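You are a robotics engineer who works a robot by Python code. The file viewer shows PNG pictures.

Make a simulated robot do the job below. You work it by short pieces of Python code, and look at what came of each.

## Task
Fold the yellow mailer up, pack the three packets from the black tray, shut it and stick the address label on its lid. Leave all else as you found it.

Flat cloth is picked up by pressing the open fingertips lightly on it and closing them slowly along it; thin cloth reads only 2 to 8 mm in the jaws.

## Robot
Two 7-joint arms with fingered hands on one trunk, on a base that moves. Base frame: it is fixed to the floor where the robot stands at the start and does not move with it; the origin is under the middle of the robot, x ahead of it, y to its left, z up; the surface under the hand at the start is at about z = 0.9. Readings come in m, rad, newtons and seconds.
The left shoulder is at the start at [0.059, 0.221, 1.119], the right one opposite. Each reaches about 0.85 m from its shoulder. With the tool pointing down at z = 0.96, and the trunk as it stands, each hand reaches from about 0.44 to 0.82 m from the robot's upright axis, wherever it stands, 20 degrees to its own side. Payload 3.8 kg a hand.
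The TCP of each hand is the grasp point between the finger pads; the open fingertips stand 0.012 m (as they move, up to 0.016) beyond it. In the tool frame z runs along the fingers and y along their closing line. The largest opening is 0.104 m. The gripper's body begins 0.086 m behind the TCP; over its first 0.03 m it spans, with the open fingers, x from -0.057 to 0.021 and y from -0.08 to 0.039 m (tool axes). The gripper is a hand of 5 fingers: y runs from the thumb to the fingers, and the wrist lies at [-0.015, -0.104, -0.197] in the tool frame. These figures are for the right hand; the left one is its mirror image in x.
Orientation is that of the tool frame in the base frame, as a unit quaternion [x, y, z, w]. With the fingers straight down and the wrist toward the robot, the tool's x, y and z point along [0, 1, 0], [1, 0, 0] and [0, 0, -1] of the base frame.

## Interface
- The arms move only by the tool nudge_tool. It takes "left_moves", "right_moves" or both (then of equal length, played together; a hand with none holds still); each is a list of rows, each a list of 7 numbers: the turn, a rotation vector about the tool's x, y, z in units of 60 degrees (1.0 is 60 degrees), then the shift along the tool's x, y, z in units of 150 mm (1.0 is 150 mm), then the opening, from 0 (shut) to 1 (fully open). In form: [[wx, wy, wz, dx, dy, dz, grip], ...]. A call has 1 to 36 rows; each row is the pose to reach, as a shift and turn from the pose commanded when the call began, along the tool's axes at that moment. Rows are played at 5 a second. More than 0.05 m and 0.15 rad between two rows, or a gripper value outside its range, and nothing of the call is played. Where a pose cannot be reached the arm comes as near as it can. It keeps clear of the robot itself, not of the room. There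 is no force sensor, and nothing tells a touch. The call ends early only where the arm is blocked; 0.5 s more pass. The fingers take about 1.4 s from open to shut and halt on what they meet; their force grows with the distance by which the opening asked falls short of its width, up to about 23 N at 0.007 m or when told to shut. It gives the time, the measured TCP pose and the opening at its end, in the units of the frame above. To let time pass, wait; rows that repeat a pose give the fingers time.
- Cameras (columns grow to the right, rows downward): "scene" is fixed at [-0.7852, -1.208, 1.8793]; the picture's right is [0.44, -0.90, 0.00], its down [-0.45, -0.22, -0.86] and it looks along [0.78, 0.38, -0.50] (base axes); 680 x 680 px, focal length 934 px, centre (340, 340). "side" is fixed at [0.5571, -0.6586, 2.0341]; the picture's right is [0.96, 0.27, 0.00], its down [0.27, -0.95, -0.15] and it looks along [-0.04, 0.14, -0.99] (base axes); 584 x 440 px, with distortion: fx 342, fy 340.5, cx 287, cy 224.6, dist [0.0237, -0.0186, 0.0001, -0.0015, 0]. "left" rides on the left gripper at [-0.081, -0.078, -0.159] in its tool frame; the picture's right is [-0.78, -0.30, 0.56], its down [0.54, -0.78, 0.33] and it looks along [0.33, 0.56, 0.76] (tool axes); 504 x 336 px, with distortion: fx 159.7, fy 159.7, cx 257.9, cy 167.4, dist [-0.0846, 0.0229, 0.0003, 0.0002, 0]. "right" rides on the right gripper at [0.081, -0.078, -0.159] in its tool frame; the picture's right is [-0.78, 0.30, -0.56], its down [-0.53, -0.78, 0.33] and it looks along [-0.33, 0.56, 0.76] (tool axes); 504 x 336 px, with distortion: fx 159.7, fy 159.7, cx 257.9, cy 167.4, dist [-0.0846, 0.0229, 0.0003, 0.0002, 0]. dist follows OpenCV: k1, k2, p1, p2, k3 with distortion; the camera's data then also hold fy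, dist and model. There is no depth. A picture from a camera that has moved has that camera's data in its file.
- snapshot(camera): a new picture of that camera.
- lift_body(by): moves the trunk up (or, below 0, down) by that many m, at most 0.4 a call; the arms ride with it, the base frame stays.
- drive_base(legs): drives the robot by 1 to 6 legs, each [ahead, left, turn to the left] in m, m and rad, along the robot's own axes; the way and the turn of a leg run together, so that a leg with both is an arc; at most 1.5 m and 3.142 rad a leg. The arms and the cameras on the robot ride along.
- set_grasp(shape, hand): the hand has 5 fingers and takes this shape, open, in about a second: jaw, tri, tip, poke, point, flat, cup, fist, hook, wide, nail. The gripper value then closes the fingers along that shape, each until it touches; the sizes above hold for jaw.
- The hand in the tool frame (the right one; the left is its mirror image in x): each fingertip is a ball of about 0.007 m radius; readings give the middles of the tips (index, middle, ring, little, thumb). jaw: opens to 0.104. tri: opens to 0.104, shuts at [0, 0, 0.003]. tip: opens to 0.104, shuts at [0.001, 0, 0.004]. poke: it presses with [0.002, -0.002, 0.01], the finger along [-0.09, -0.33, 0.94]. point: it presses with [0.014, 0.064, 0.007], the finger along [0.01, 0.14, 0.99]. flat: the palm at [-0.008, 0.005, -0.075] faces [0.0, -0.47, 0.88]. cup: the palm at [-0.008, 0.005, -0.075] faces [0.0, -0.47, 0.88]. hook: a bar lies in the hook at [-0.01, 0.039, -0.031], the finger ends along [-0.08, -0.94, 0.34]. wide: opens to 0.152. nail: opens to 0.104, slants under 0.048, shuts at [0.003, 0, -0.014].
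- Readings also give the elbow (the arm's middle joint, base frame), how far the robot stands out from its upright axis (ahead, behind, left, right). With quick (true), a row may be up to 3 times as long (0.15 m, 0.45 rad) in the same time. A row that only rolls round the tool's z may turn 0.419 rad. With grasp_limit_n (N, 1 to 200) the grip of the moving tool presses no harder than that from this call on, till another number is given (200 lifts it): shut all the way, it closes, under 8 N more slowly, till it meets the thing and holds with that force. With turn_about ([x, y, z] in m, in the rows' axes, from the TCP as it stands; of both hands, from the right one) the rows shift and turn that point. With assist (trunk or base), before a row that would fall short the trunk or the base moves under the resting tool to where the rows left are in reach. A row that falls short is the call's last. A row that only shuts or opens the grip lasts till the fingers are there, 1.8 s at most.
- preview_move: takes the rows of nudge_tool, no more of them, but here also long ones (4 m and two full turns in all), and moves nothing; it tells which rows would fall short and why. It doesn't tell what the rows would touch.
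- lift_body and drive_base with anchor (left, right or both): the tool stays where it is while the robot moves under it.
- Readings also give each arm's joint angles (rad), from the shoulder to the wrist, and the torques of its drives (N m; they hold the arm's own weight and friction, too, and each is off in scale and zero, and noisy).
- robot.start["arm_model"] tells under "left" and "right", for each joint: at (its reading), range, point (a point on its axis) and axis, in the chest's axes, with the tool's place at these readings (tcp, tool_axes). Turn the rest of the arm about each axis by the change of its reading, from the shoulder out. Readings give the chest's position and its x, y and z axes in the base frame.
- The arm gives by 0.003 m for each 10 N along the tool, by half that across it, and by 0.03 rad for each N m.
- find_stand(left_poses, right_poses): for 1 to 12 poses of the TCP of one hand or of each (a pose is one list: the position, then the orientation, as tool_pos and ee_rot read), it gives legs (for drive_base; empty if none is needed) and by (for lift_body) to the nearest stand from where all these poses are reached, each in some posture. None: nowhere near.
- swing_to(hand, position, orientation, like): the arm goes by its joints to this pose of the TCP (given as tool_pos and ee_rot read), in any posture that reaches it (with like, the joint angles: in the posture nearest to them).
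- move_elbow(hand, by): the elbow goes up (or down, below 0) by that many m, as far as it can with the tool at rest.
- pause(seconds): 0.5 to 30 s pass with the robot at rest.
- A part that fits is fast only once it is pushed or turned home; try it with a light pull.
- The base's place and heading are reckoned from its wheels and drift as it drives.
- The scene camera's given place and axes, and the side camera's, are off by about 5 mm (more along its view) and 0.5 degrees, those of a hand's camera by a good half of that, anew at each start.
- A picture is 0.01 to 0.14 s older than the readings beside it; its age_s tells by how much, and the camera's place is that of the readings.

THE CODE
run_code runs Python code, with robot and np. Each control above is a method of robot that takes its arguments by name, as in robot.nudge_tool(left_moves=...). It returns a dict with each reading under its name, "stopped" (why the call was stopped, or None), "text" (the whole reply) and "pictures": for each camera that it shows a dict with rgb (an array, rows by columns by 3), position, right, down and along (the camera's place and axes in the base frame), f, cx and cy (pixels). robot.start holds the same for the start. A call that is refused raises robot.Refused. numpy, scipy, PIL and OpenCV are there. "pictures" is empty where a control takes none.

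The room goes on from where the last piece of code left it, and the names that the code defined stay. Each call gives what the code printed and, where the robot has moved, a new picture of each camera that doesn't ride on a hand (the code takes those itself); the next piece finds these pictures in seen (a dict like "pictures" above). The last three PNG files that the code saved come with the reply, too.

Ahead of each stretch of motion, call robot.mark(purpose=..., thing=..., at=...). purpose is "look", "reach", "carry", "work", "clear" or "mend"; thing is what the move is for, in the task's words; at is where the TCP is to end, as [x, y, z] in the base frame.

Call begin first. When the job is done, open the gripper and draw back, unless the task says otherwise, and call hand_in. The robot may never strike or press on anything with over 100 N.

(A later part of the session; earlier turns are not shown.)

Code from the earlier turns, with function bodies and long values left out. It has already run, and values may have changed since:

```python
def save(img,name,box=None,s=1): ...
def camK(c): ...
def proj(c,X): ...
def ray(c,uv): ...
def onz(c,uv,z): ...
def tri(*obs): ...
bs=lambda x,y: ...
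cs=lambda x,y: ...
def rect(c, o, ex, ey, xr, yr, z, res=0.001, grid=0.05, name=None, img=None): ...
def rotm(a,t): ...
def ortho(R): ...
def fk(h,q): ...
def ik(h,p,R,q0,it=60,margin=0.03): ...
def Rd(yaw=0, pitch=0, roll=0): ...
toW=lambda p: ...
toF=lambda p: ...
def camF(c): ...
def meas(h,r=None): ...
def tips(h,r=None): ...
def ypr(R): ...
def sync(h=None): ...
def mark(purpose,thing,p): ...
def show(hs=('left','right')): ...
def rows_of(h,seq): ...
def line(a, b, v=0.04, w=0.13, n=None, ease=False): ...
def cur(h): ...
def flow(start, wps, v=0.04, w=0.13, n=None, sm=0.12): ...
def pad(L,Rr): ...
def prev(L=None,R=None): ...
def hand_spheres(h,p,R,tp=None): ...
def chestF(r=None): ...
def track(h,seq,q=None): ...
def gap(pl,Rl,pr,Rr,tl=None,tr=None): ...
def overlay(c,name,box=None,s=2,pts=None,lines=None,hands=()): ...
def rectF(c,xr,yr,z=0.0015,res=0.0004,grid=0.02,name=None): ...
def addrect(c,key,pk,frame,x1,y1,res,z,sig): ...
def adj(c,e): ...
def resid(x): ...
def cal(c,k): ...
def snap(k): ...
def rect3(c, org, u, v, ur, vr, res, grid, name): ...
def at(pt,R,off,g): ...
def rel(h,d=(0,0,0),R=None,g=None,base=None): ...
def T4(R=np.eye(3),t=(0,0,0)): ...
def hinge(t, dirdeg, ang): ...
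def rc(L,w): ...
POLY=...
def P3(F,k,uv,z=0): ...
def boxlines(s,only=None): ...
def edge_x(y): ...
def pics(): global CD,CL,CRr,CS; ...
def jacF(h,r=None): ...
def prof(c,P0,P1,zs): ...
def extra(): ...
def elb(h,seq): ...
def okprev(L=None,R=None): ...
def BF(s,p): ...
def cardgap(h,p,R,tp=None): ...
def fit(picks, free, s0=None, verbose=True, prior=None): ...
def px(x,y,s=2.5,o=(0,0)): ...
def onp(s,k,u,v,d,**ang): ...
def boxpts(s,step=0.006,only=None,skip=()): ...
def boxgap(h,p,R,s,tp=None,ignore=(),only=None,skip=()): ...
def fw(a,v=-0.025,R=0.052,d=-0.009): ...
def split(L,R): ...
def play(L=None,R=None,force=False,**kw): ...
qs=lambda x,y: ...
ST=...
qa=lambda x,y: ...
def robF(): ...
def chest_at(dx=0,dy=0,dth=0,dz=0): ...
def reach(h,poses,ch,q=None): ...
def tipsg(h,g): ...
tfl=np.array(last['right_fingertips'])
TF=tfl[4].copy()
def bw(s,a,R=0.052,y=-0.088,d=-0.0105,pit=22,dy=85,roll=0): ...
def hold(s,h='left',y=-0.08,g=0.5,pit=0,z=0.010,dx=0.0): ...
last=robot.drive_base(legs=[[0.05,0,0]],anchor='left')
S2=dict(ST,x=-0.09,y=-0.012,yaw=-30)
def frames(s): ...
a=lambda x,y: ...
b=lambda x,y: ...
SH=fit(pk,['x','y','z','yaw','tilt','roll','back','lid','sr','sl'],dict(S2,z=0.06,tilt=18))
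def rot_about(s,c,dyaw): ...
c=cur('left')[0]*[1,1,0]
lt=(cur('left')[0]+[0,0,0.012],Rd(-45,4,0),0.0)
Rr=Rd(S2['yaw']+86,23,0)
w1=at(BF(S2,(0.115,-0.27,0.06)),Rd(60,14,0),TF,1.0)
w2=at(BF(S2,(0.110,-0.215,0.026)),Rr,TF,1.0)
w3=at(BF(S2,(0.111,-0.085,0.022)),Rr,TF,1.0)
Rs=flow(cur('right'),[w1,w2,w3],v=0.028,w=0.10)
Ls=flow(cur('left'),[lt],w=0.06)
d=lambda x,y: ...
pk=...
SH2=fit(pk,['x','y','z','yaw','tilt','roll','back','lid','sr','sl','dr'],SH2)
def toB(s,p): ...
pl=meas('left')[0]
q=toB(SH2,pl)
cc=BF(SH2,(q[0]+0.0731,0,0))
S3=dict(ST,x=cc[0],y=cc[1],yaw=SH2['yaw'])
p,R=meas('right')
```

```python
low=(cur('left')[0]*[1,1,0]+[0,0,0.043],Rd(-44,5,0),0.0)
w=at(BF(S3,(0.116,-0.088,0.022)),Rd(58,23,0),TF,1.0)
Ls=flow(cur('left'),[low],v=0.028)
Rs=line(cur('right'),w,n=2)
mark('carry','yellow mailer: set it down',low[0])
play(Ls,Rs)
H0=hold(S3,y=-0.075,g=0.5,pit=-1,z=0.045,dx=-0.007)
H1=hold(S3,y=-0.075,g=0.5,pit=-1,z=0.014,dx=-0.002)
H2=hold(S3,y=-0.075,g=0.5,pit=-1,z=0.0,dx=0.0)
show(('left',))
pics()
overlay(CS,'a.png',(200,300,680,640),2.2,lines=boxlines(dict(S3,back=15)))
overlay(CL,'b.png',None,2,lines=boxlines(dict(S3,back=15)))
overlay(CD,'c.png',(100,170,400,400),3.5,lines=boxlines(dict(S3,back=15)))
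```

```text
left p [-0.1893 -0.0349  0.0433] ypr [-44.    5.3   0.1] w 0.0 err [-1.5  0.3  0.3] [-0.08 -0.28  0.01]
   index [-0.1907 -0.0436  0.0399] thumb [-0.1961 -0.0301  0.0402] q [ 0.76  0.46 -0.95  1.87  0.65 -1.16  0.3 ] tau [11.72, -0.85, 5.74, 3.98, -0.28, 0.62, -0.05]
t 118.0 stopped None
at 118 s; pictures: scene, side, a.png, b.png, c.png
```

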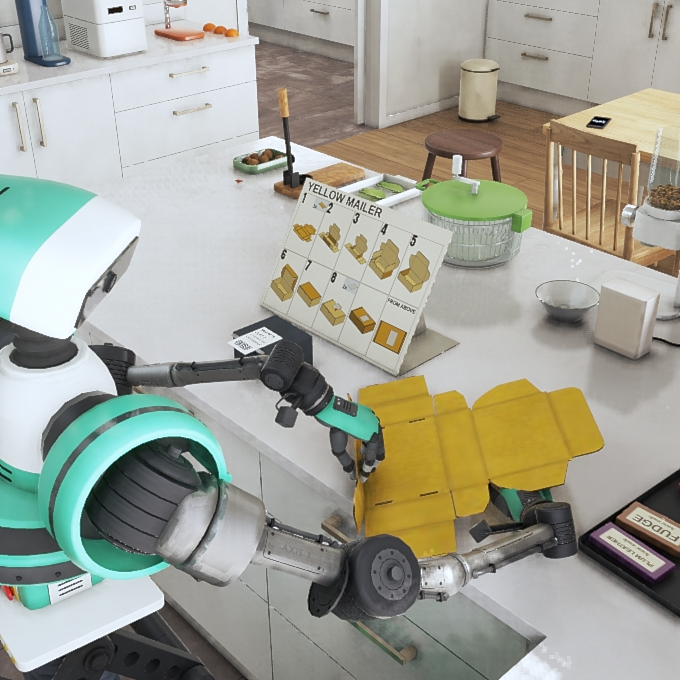

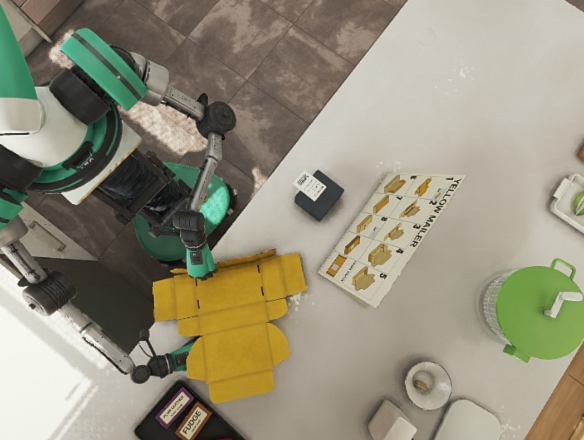

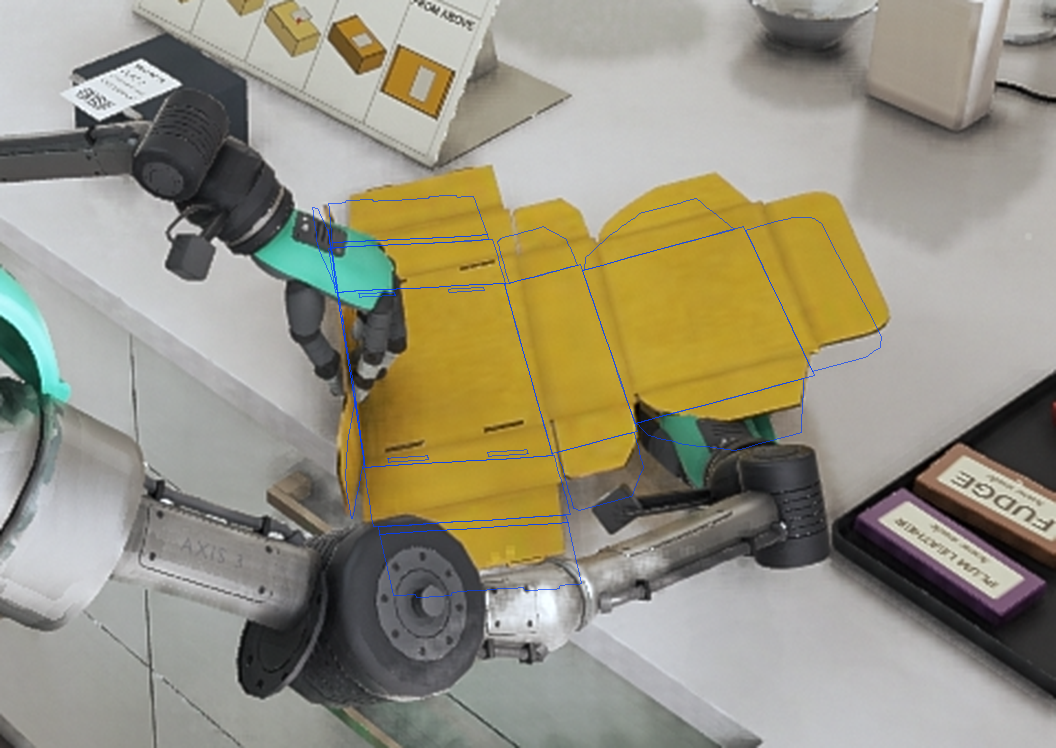

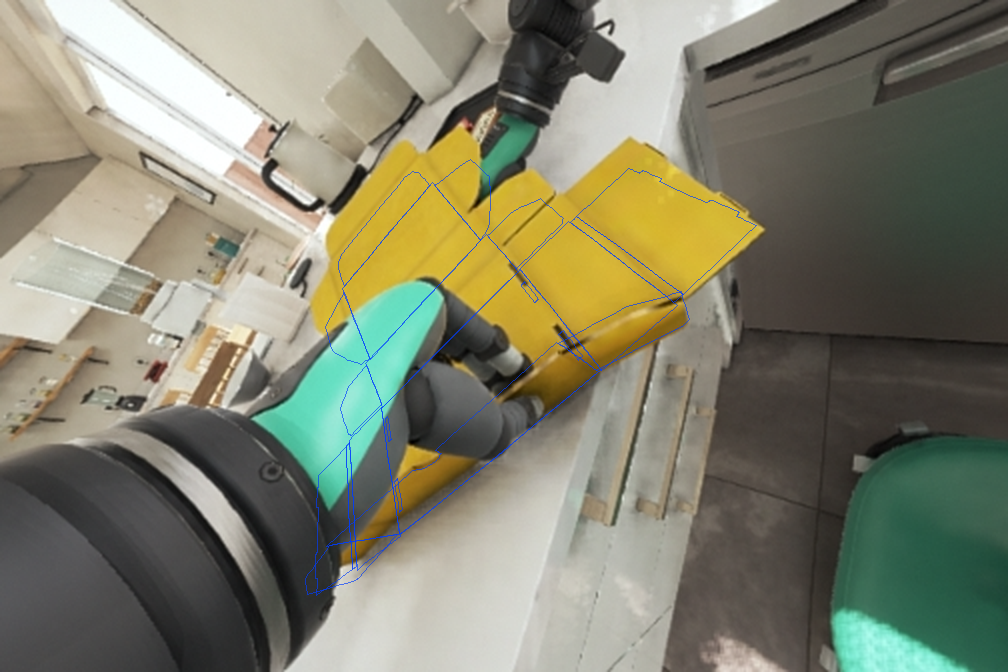

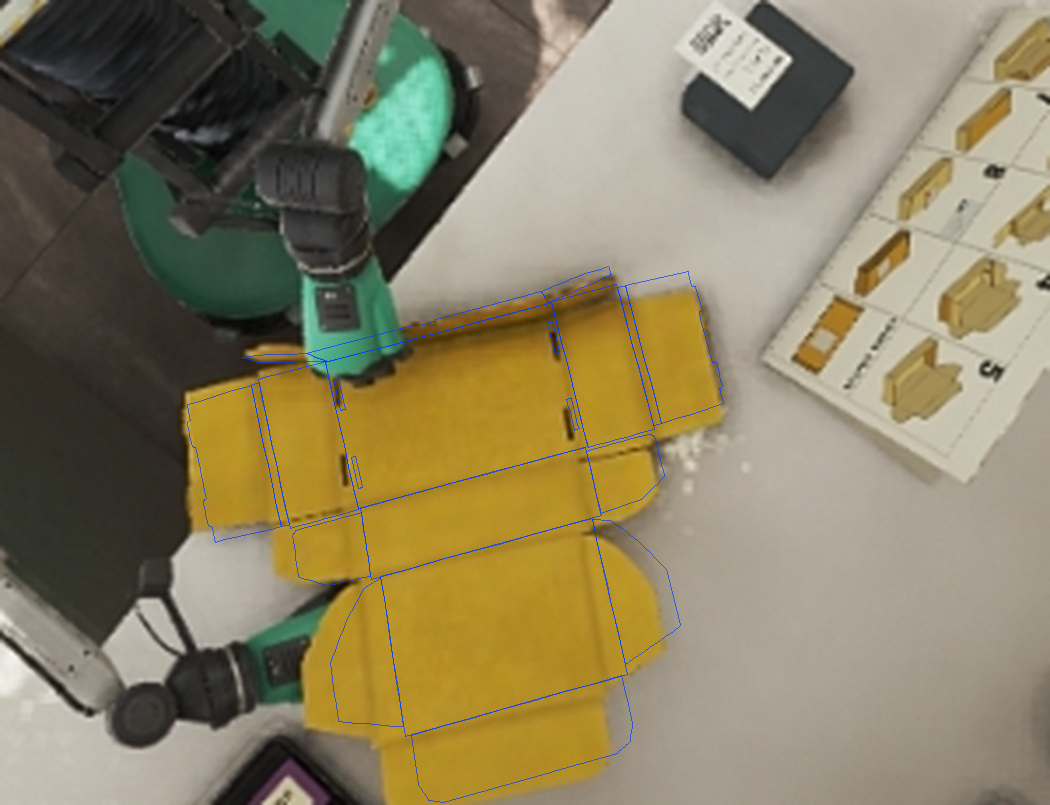

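```python
pk=[(CL,'ir',(0.0603,-0.0635),b(765,230)),(CL,'ir',(0.0603,0.0635),b(631,137)),(CS,'dr',(0.054,0.108),a(801,405)),(CS,'lid',(0,-0.097),a(637,399)),(CS,'lid',(0,0.097),a(598,240)),(CS,'il',(0.0603,-0.0635),a(492,165)),(CS,'il',(0.0603,0.0635),a(350,195)),
(CS,'base',(-0.0365,-0.1018),a(405,447)),(CS,'base',(0.0365,-0.1018),a(504,426)),(CS,'base',(0.0365,0.1018),a(477,266)),(CL,'base',(0.0365,-0.1018),b(520,277)),
(CD,'il',(0.0603,0.0635),d(693,288)),(CD,'il',(0.0603,-0.0635),d(724,421)),(CD,'ir',(0.0603,-0.0635),d(186,391)),(CD,'ir',(0.0603,0.0635),d(192,533)),(CD,'base',(0.0365,-0.1018),d(345,470)),(CD,'base',(0.0365,0.1018),d(569,423))]
SH3=fit(pk,['x','y','z','yaw','tilt','roll','back','lid','sr','sl','dr'],dict(S3,back=10,z=0.02,tilt=-8))
S3=dict(ST,x=SH3['x'],y=SH3['y'],yaw=SH3['yaw'])
print('pinch',toB(S3,meas('left')[0]),'thumbR',toB(S3,tips('right')[4]))
H0=hold(S3,y=-0.070,g=0.45,pit=3,z=0.043,dx=-0.008)
H1=hold(S3,y=-0.072,g=0.5,pit=0,z=0.016,dx=-0.002)
H2=hold(S3,y=-0.072,g=0.5,pit=-1,z=0.0,dx=0.0)
for H in(H0,H1,H2):
    t=H[0]+tipsg('left',H[2])@H[1].T;print(toB(S3,t[0]),toB(S3,t[4]),t[4],edge_x(t[4][1]))
```

```text
{'x': -0.0917, 'y': -0.0198, 'z': 0.0346, 'yaw': -36.4401, 'tilt': -12.6162, 'roll': 0.5949, 'back': 0.9502, 'lid': -3.485, 'sr': 1.0854, 'sl': -0.0849, 'dr': 15.8418} res [1.1 0.8 0.  1.1 1.6 0.4 0.5 0.4 1.3 0.9 1.5 0.7 0.5 0.8 0.4 0.3 0.4]
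pinch [-0.0695 -0.0702  0.0433] thumbR [ 0.1217 -0.075   0.0248]
[-0.0247 -0.0761  0.0448] [-0.0865 -0.07    0.0423] [-0.2029 -0.0247  0.0423] -0.21116521344642428
[-0.0135 -0.0781  0.0178] [-0.0805 -0.072   0.0185] [-0.1992 -0.0299  0.0185] -0.21067637911271347
[-0.0115 -0.0781  0.0018] [-0.0785 -0.072   0.0037] [-0.1976 -0.0311  0.0037] -0.21056411645488426
at 118 s; pictures: none, as the robot has not moved
```

```python
Ls=line(cur('left'),H0,n=3)+flow(H0,[H1,H2],v=0.014)
mark('work','yellow mailer: hold the floor down',H2[0])
play(Ls)
show()
pics()
overlay(CS,'a.png',(200,300,680,640),2.2,lines=boxlines(dict(S3,back=25)))
overlay(CL,'b.png',None,2,lines=boxlines(dict(S3,back=25)))
overlay(CD,'c.png',(100,170,400,400),3.5,lines=boxlines(dict(S3,back=25)))
```

```text
left p [-0.1741 -0.0502  0.0163] ypr [-36.7   0.1   0.1] w 0.045 err [-4.   0.9 11.1] [-0.61 -0.96 -0.23]
   index [-0.1602 -0.0677  0.014 ] thumb [-0.2021 -0.0296  0.0131] q [ 0.79  0.32 -0.99  1.7   0.55 -1.23  0.4 ] tau [6.51, 0.57, 1.43, -0.22, -0.7, 0.84, -0.04]
right p [-0.0236 -0.2039 -0.038 ] ypr [58.1 23.   0.4] w 0.0 err [-3.7  1.2  1.6] [0.25 0.35 0.07]
   index [ 0.0075 -0.1321  0.0178] thumb [-0.04   -0.1531  0.0278] q [ 0.89  0.44 -0.59  0.66  1.8  -1.02 -1.46] tau [17.31, 0.47, 3.71, 5.87, 1.37, -0.58, -0.11]
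t 119.9 stopped None
at 120 s; pictures: scene, side, a.png, b.png, c.png
```

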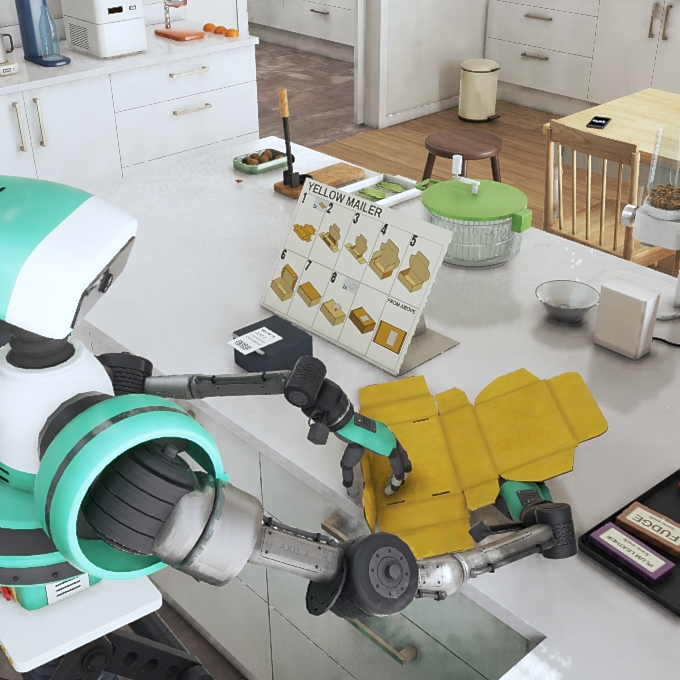

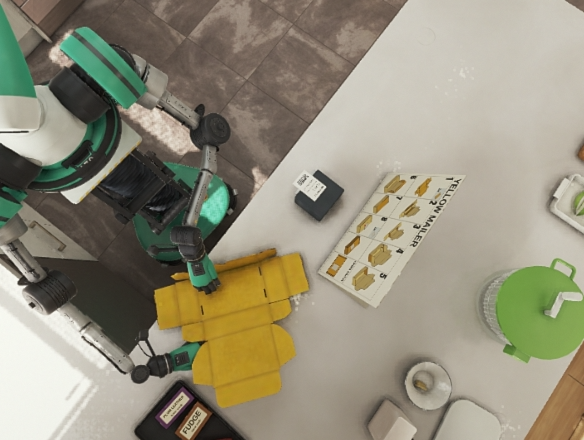

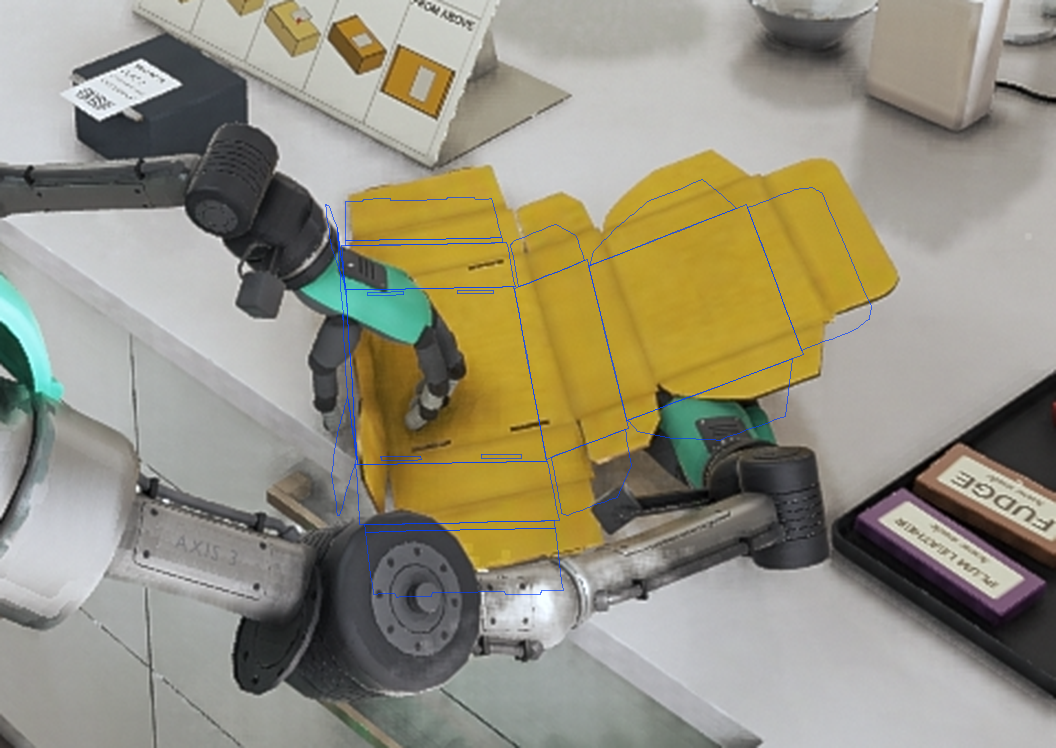

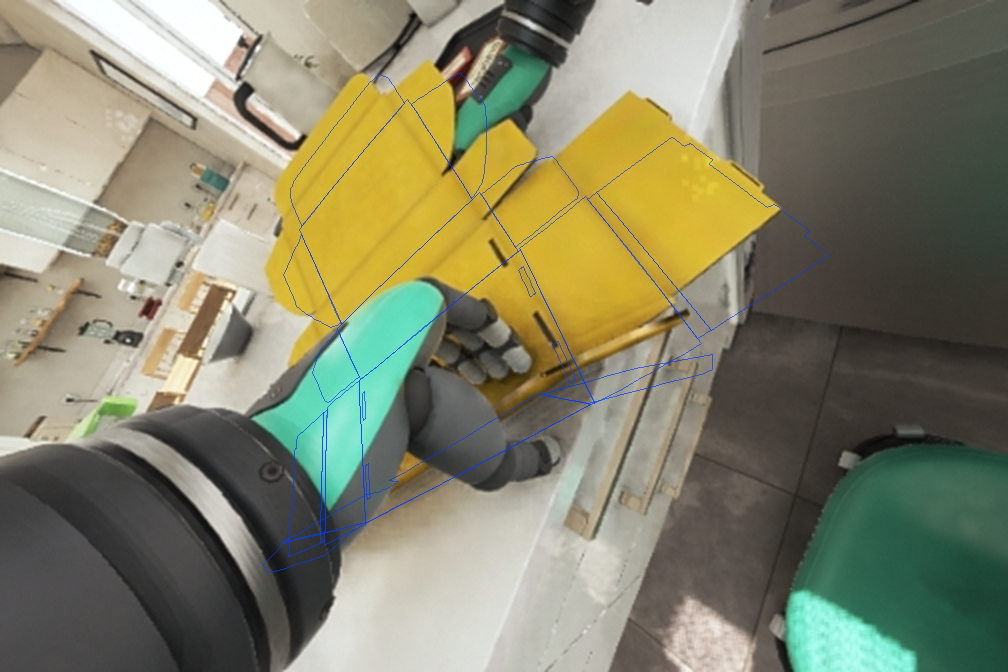

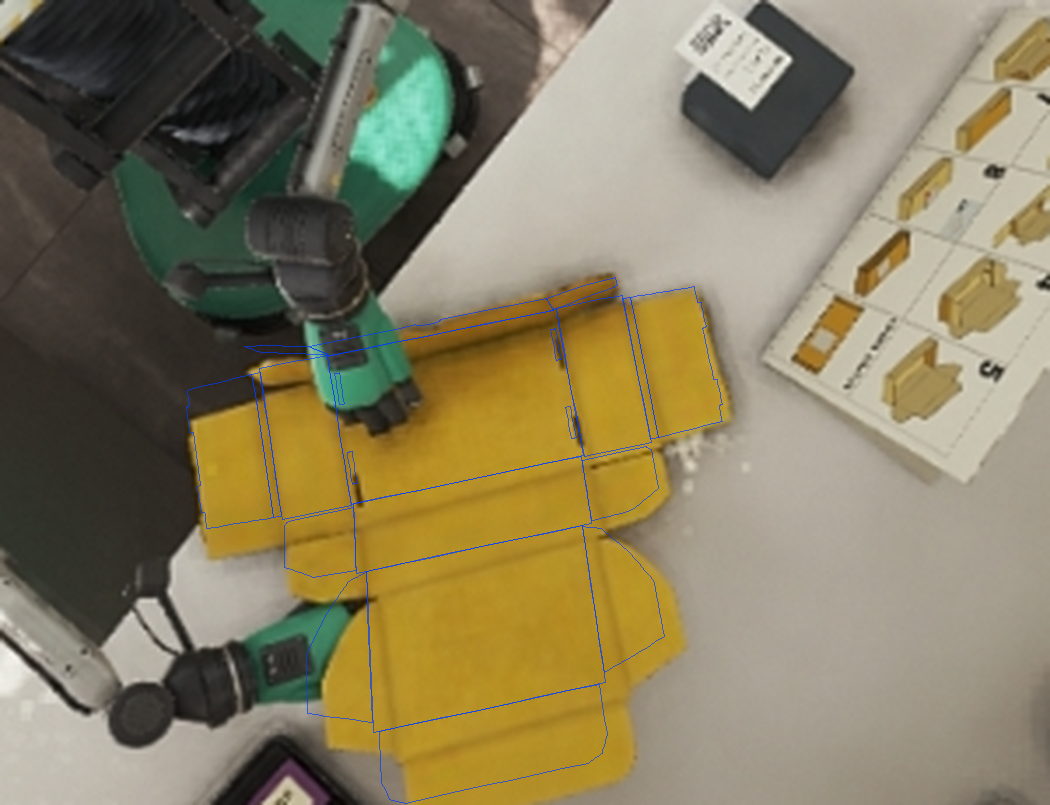

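```python
pk=[(CL,'ir',(0.0603,-0.0635),b(780,208)),(CL,'ir',(0.0603,0.0635),b(631,91)),(CS,'dr',(0.054,0.108),a(819,375)),(CS,'lid',(0,-0.097),a(658,386)),(CS,'lid',(0,0.097),a(604,231)),(CS,'il',(0.0603,-0.0635),a(490,166)),(CS,'il',(0.0603,0.0635),a(350,195)),
(CS,'base',(-0.0365,-0.1018),a(431,445)),(CS,'base',(0.0365,-0.1018),a(530,426)),(CS,'base',(0.0365,0.1018),a(486,265)),(CL,'base',(0.0365,-0.1018),b(498,252)),(CL,'base',(-0.0365,-0.1018),b(546,330)),(CS,'lid',(0.134,-0.097),a(834,314)),(CS,'lid',(0.134,0.097),a(765,175)),
(CD,'il',(0.0603,0.0635),d(697,289)),(CD,'il',(0.0603,-0.0635),d(732,421)),(CD,'ir',(0.0603,-0.0635),d(190,422)),(CD,'ir',(0.0603,0.0635),d(210,559)),(CD,'base',(0.0365,-0.1018),d(357,489)),(CD,'base',(0.0365,0.1018),d(577,431))]
SH4=fit(pk,['x','y','z','yaw','tilt','roll','back','lid','sr','sl','dr'],SH3)
print('R tips',[toB(SH4,t).round(3) for t in tips('right')]);print('L tips',[toB(SH4,t).round(3) for t in tips('left')])
print(last['left_fingertips'],last['right_fingertips'])
F_=frames(SH4);print([P3(F_,'base',uv,0).round(4) for uv in POLY['base']])
overlay(CS,'a.png',(200,300,680,640),2.2,lines=boxlines(SH4))
overlay(CRr,'b.png',None,2,lines=boxlines(SH4))
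overlay(CL,'c.png',None,2,lines=boxlines(SH4))
```

```text
{'x': -0.0783, 'y': -0.0257, 'z': 0.0299, 'yaw': -33.2128, 'tilt': -10.5949, 'roll': 0.0705, 'back': 9.3039, 'lid': 2.4376, 'sr': 1.3598, 'sl': 0.8767, 'dr': 4.1937} res [1.1 1.  0.4 0.7 1.6 1.4 0.4 0.7 0.2 0.5 1.2 1.9 2.2 2.1 0.7 0.4 0.3 1.5 0.9 0.4]
R tips [array([ 0.13 , -0.042,  0.018]), array([ 0.152, -0.029,  0.021]), array([ 0.175, -0.039,  0.022]), array([ 0.197, -0.064,  0.024]), array([ 0.102, -0.086,  0.028])]
L tips [array([-0.046, -0.08 ,  0.014]), array([-0.038, -0.064,  0.015]), array([-0.033, -0.047,  0.016]), array([-0.029, -0.032,  0.029]), array([-0.102, -0.071,  0.013])]
[[-0.0057, 0.0216, 0.0023], [0.0111, 0.0278, 0.0009], [0.0276, 0.0318, 0.0005], [0.0428, 0.0353, -0.0124], [-0.0002, -0.0348, 0.0031]] [[0.012, 0.093, -0.021], [-0.0098, 0.106, -0.0187], [-0.0328, 0.0968, -0.0241], [-0.0547, 0.0745, -0.0366], [0.0413, 0.0573, -0.0468]]
[array([-0.1927, -0.0798,  0.0046]), array([-0.0801, -0.1536,  0.0298]), array([0.0382, 0.0271, 0.03  ]), array([-0.0745,  0.1009,  0.0048])]
at 120 s; pictures: a.png, b.png, c.png
```

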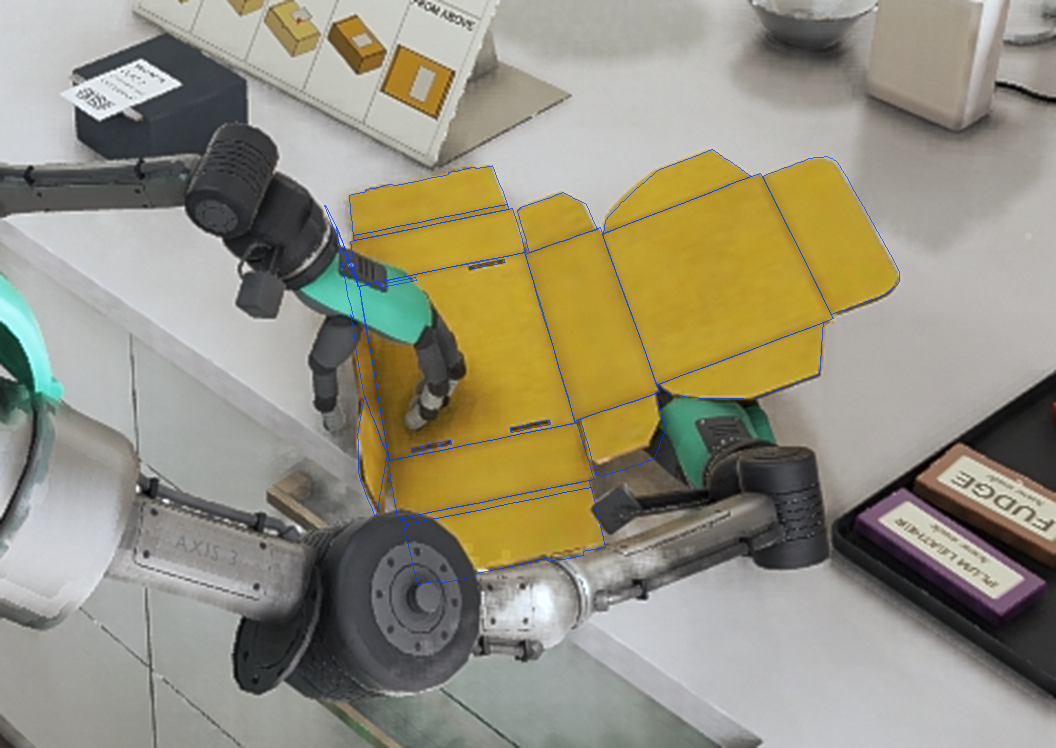

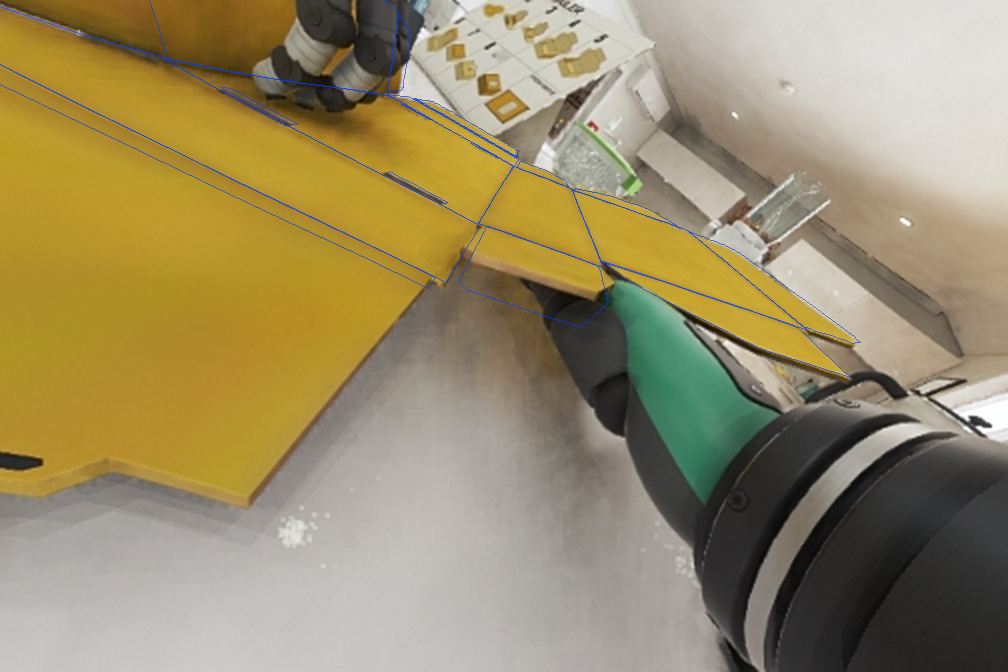

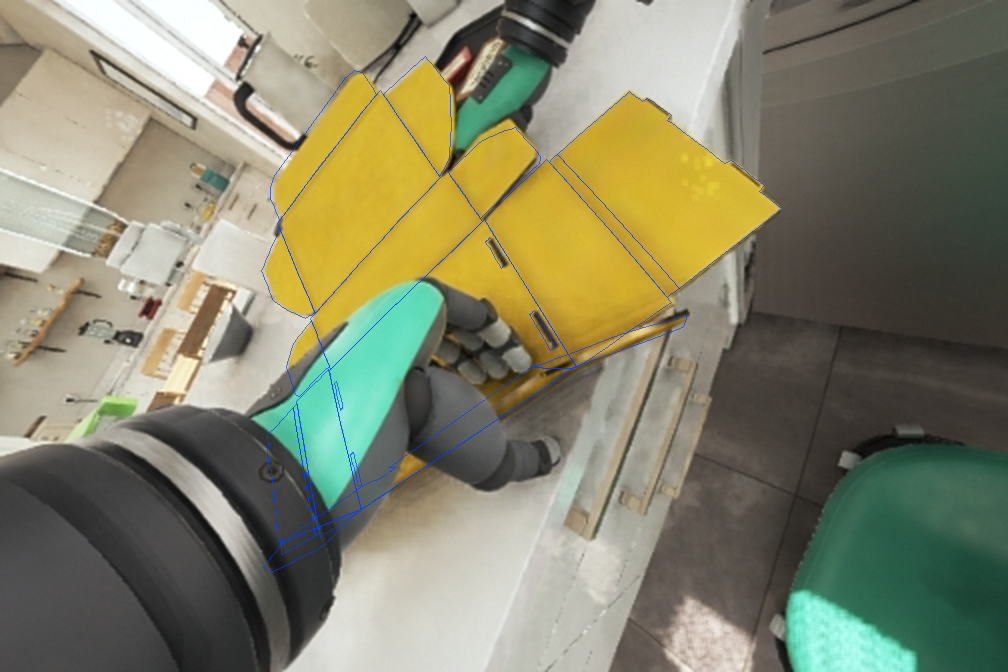

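```python
S3=dict(ST,x=SH4['x'],y=SH4['y'],yaw=SH4['yaw'])
A0=hold(S3,y=-0.071,g=0.5,pit=0,z=0.028,dx=-0.024)
A1=hold(S3,y=-0.072,g=0.88,pit=0,z=0.040,dx=-0.023)
A2=hold(S3,y=-0.072,g=0.88,pit=-1,z=0.0,dx=-0.021)
Ls=line(cur('left'),A0,n=1)+line(A0,A1,n=3)+line(A1,A2,n=4)
mark('mend','yellow mailer: hold the floor down',A2[0])
play(Ls)
show()
pics()
overlay(CS,'a.png',(200,300,680,640),2.2,lines=boxlines(dict(S3,back=45)))
overlay(CL,'b.png',None,2,lines=boxlines(dict(S3,back=45)))
overlay(CRr,'c.png',None,2,lines=boxlines(dict(S3,back=45)))
```

```text
left p [-0.1547 -0.0627  0.0171] ypr [-33.2   1.7   0.1] w 0.0907 err [ 1.1 -2.  11.6] [-1.37 -2.33 -0.01]
   index [-0.1142 -0.0967  0.0148] thumb [-0.1998 -0.0332  0.0124] q [ 0.82  0.28 -1.    1.63  0.5  -1.21  0.46] tau [4.03, -0.12, 0.08, -0.45, 0.9, -1.51, -0.1]
right p [-0.0219 -0.2046 -0.0435] ypr [58.  22.8 -0.2] w 0.0 err [-2.   0.5 -3.9] [-0.25 -0.07  0.  ]
   index [ 0.0099 -0.1318  0.0121] thumb [-0.038  -0.155   0.0202] q [ 0.88  0.44 -0.59  0.68  1.79 -1.01 -1.46] tau [20.82, 1.56, 5.63, 8.26, 2.49, -0.28, 0.33]
t 122.2 stopped None
at 122 s; pictures: scene, side, a.png, b.png, c.png
```

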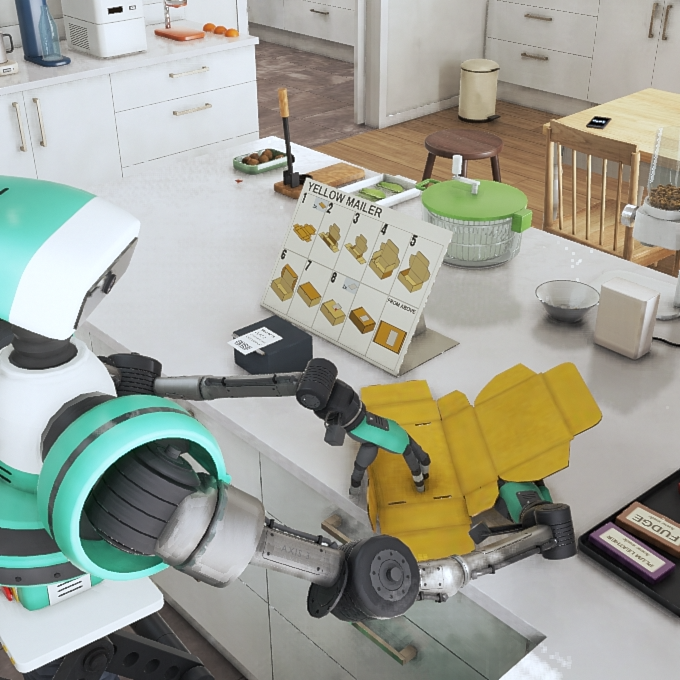

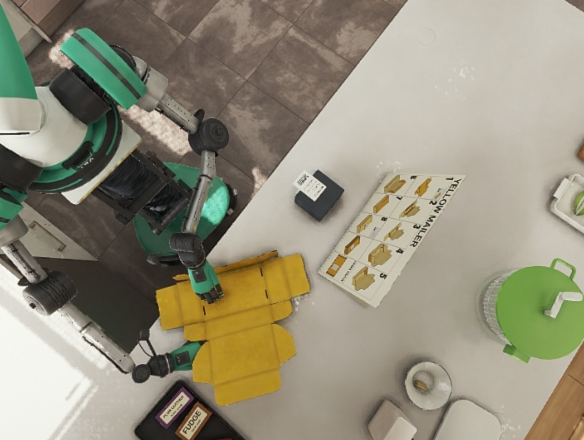

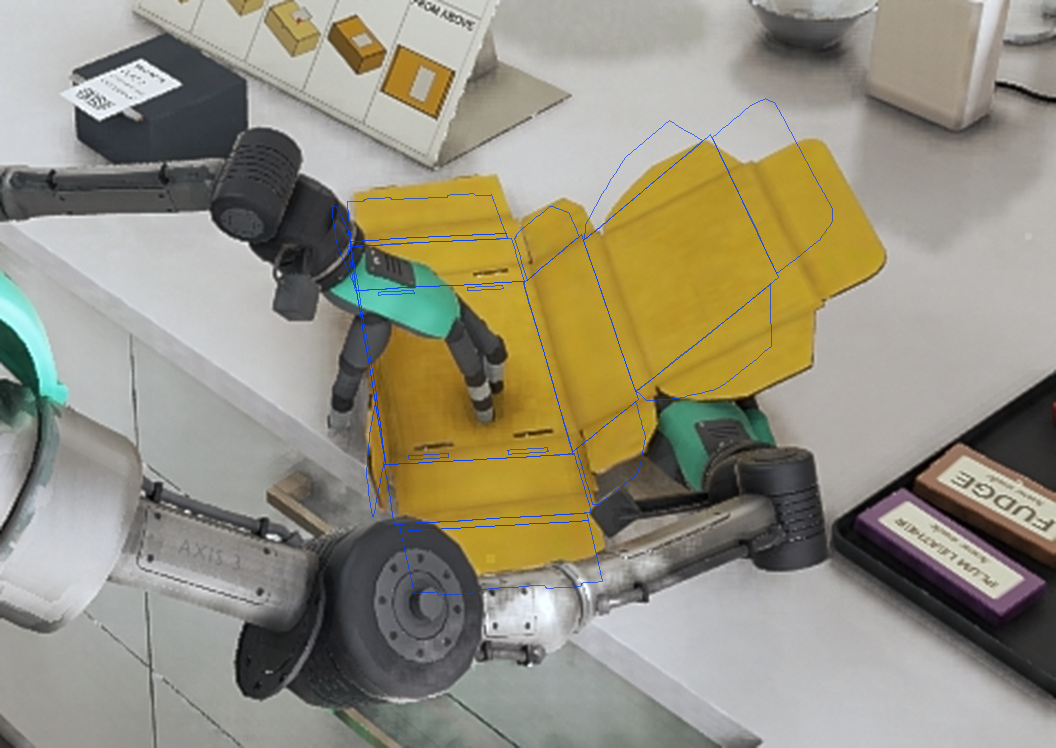

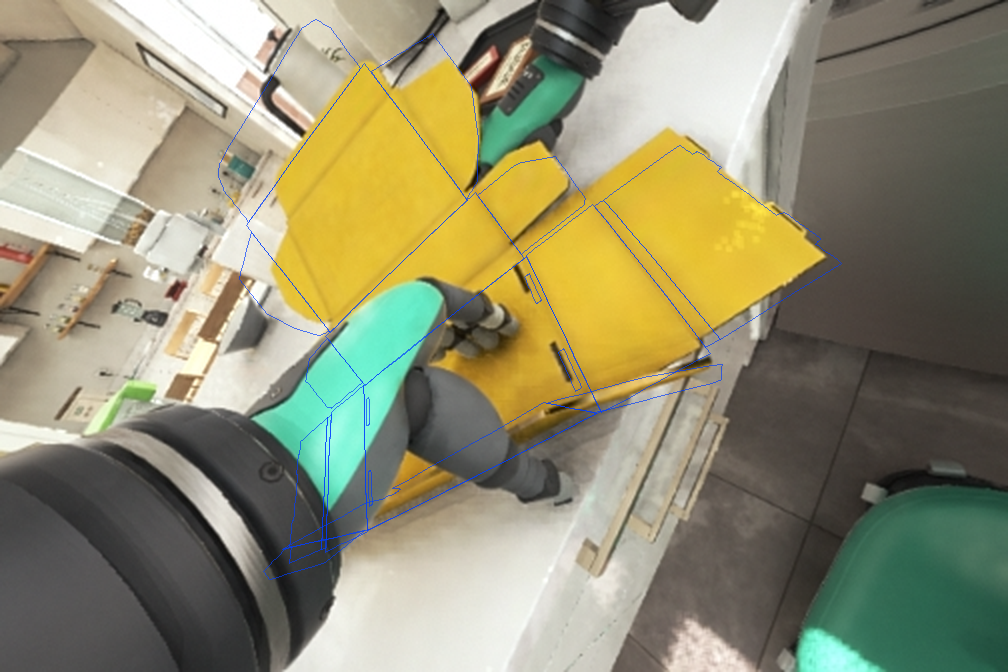

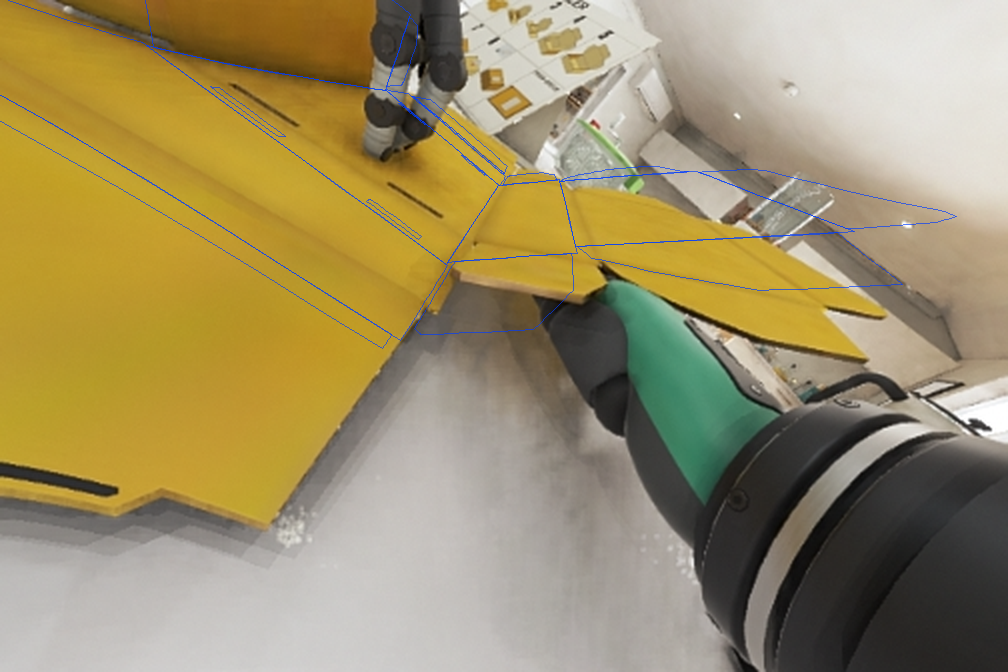

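```python
pk=[(CL,'ir',(0.0603,-0.0635),b(826,254)),(CL,'ir',(0.0603,0.0635),b(668,127)),(CS,'dr',(0.054,0.108),a(813,366)),(CS,'lid',(0,-0.097),a(657,388)),(CS,'lid',(0,0.097),a(604,234)),(CS,'il',(0.0603,-0.0635),a(497,175)),(CS,'il',(0.0603,0.0635),a(355,190)),
(CS,'base',(-0.0365,-0.1018),a(434,448)),(CS,'base',(0.0365,-0.1018),a(533,434)),(CS,'base',(0.0365,0.1018),a(491,273)),(CL,'base',(0.0365,-0.1018),b(522,278)),(CL,'base',(-0.0365,-0.1018),b(562,362)),(CS,'lid',(0.134,-0.097),a(823,300)),(CS,'lid',(0.134,0.097),a(757,161)),
(CRr,'base',(-0.0365,-0.1018),b(264,105)),(CRr,'base',(0.0365,-0.1018),b(415,200)),(CRr,'ir',(0.0603,0.0635),b(268,524)),(CRr,'lid',(0,-0.097),b(600,262)),(CRr,'dr',(0.054,0.108),b(866,358)),(CRr,'ebr',(0.0638,0.045),b(586,297)),(CL,'ebr',(0.0638,0.045),b(541,142)),(CL,'ebr',(0.0638,0.0075),b(567,178))]
SH5=fit(pk,['x','y','z','yaw','tilt','roll','back','lid','sr','sl','dr','ebr'],SH4)
print('R tips',[toB(SH5,t).round(3) for t in tips('right')]);print('L tips',[toB(SH5,t).round(3) for t in tips('left')])
F_=frames(SH5);print([P3(F_,'base',uv,0).round(4) for uv in POLY['base']])
t=tips('right')[4];print('thumb in back frame',np.linalg.inv(F_['back'])@np.r_[t,1])
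overlay(CS,'a.png',(380,380,600,560),5,lines=boxlines(SH5))
overlay(CRr,'b.png',(150,60,450,260),3.5,lines=boxlines(SH5))
overlay(CL,'c.png',None,2,lines=boxlines(SH5))
```

```text
{'x': -0.0736, 'y': -0.0257, 'z': 0.0171, 'yaw': -33.5274, 'tilt': -5.4609, 'roll': -0.2795, 'back': 22.7103, 'lid': 2.1779, 'sr': 0.1886, 'sl': 2.6679, 'dr': 0.601, 'ebr': 11.3432} res [3.2 1.1 0.7 0.8 1.8 0.8 1.2 0.6 0.1 0.3 1.7 1.8 1.5 2.1 1.6 0.6 0.5 1.3 1.2 1.5 2.7 0.6]
R tips [array([ 0.128, -0.042,  0.012]), array([ 0.149, -0.03 ,  0.015]), array([ 0.172, -0.04 ,  0.016]), array([ 0.195, -0.065,  0.019]), array([ 0.101, -0.088,  0.02 ])]
L tips [array([ 0.005, -0.082,  0.015]), array([ 0.005, -0.063,  0.017]), array([ 0.005, -0.048,  0.018]), array([ 0.005, -0.033,  0.035]), array([-0.101, -0.076,  0.012])]
[array([-0.1898, -0.0782,  0.0046]), array([-0.0761, -0.1536,  0.0176]), array([0.0432, 0.0264, 0.0166]), array([-0.0704,  0.1018,  0.0035])]
thumb in back frame [ 0.03   -0.0882 -0.0131  1.    ]
at 122 s; pictures: a.png, b.png, c.png
```

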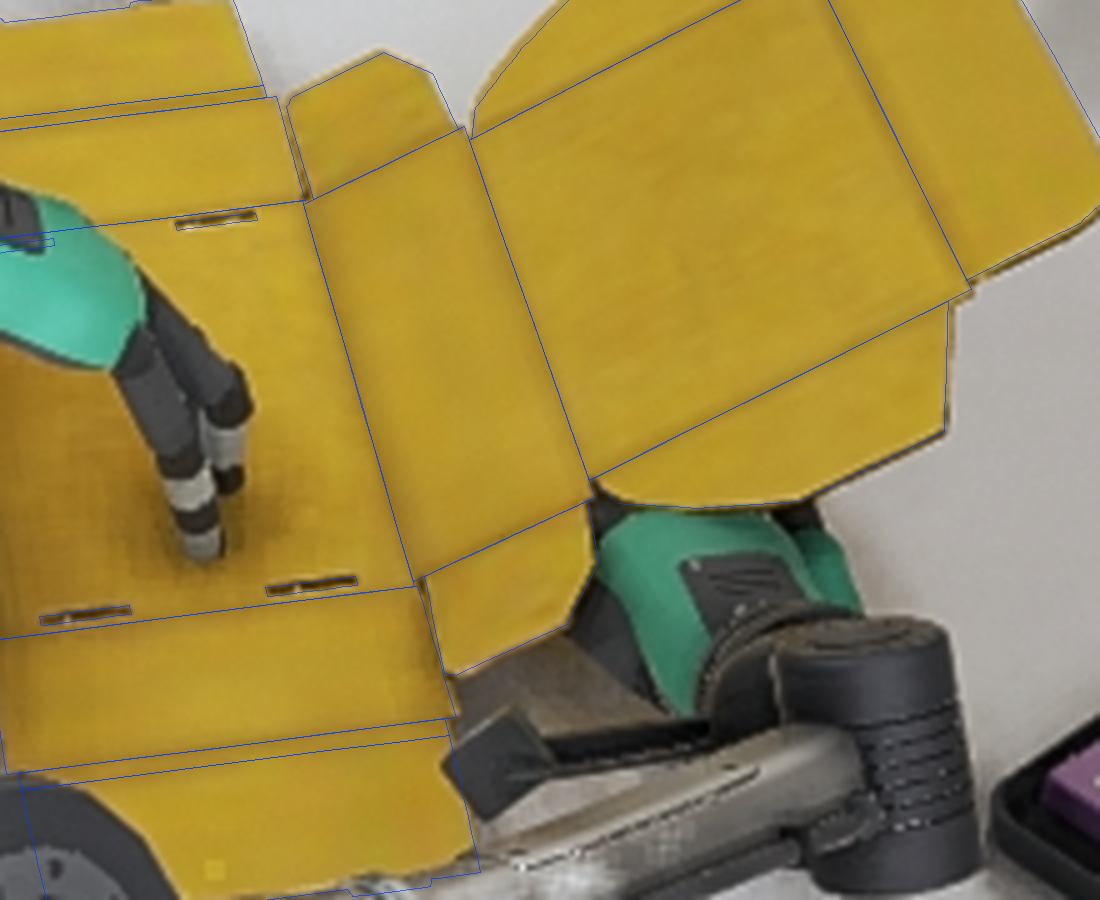

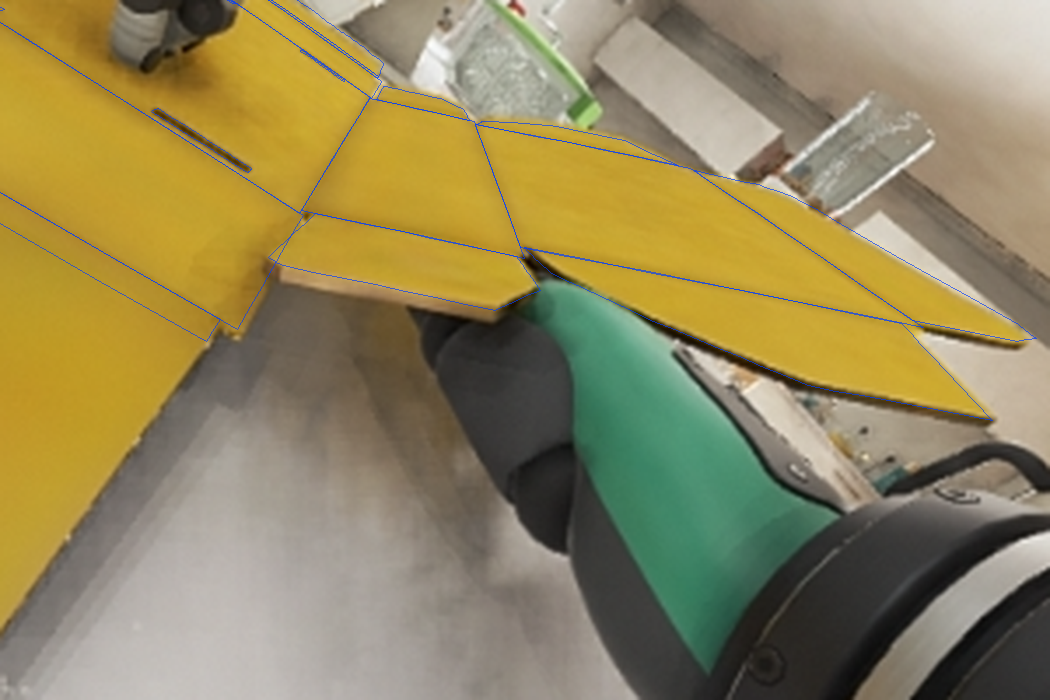

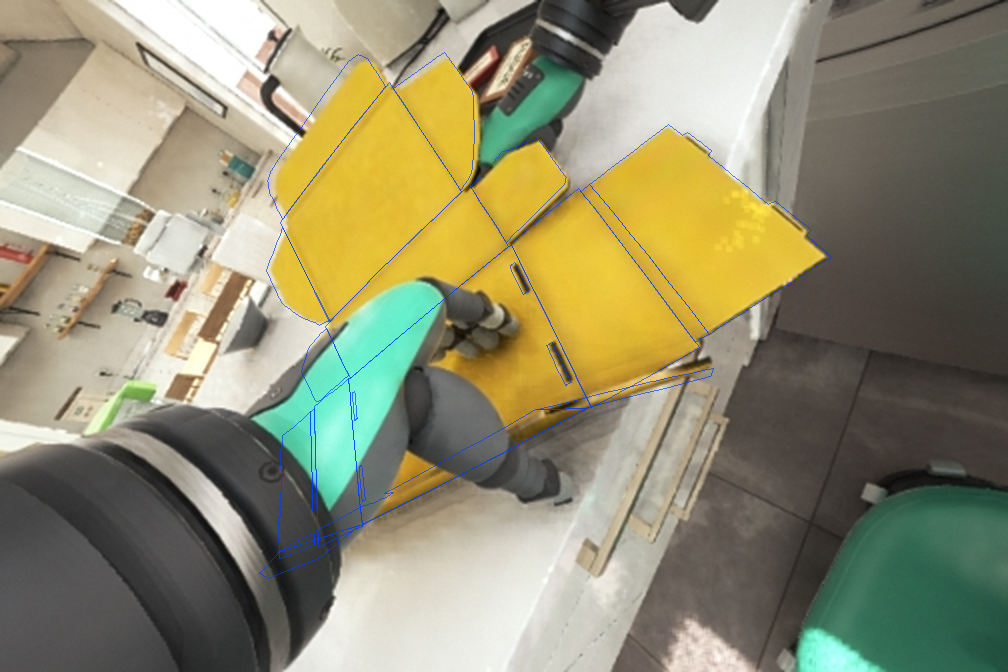

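```python
S3=dict(ST,x=SH5['x'],y=SH5['y'],yaw=SH5['yaw'],ebr=6)
W=[bw(S3,33,R=0.048,d=-0.012,pit=23,dy=89)]+[bw(S3,a_,R=0.054,d=-0.011,pit=22,dy=87) for a_ in (42,52,62,72,82,92,100,106)]
Rs=W
Ls=line(cur('left'),rel('left',(0,0,-0.004)),n=2)
for a_,r in zip((33,42,52,62,72,82,92,100,106),W):
    s=dict(S3,back=a_);print(a_,boxgap('right',r[0],r[1],s,tfl,ignore=(38,39,40)),boxgap('left',*meas('left'),s,only=('back','lid','dr','tuck','ebr')),gap(*meas('left'),r[0],r[1]))
print(elb('right',W))
mark('work','yellow mailer back wall',W[-1][0])
play(Ls,Rs)
show()
pics()
overlay(CS,'a.png',(200,260,680,640),2.2,lines=boxlines(dict(S3,back=100)))
overlay(CL,'b.png',None,2,lines=boxlines(dict(S3,back=100)))
overlay(CRr,'c.png',None,2,lines=boxlines(dict(S3,back=100)))
```

```text
33 (-0.0057, 7, 'dr') (0.0572, 16, 'back') (0.0983, (20, 40))
42 (-0.0009, 7, 'dr') (0.0573, 16, 'back') (0.0967, (20, 40))
52 (0.0065, 7, 'dr') (0.0574, 16, 'back') (0.0904, (20, 40))
62 (0.0137, 7, 'dr') (0.0575, 16, 'back') (0.0834, (20, 40))
72 (0.0159, 37, 'ebr') (0.0571, 21, 'back') (0.0757, (20, 40))
82 (0.0169, 37, 'ebr') (0.0525, 20, 'back') (0.0676, (20, 40))
92 (0.0173, 37, 'ebr') (0.0448, 19, 'back') (0.0587, (19, 40))
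100 (0.0174, 37, 'ebr') (0.0357, 19, 'lid') (0.0514, (19, 40))
106 (0.017, 37, 'ebr') (0.0283, 19, 'lid') (0.046, (19, 40))
('ikerr 0.0002', 'elbow', array([-0.464, -0.383,  0.169]), 'q4', np.float64(0.49), np.float64(1.18), 'q6', np.float64(-1.01))
left p [-0.1554 -0.0618  0.0116] ypr [-33.    1.3   0.1] w 0.0928 err [ 0.4 -1.1 10.1] [-1.18 -2.02  0.21]
   index [-0.1148 -0.0956  0.009 ] thumb [-0.2008 -0.0319  0.0074] q [ 0.81  0.27 -1.    1.62  0.5  -1.21  0.46] tau [5.64, -0.64, 0.23, 0.53, 0.97, -1.16, -0.14]
right p [-0.0525 -0.1843 -0.002 ] ypr [53.3 22.1  0.2] w 0.0 err [-1.8  2.8  3.1] [ 0.18  0.09 -0.21]
   index [-0.0149 -0.1154  0.0527] thumb [-0.0631 -0.1324  0.0635] q [ 0.73  0.65 -0.67  1.2   1.7  -0.83 -1.04] tau [14.22, 2.75, 5.27, 4.85, 0.81, -0.27, -0.05]
t 124.8 stopped None
at 125 s; pictures: scene, side, a.png, b.png, c.png
```

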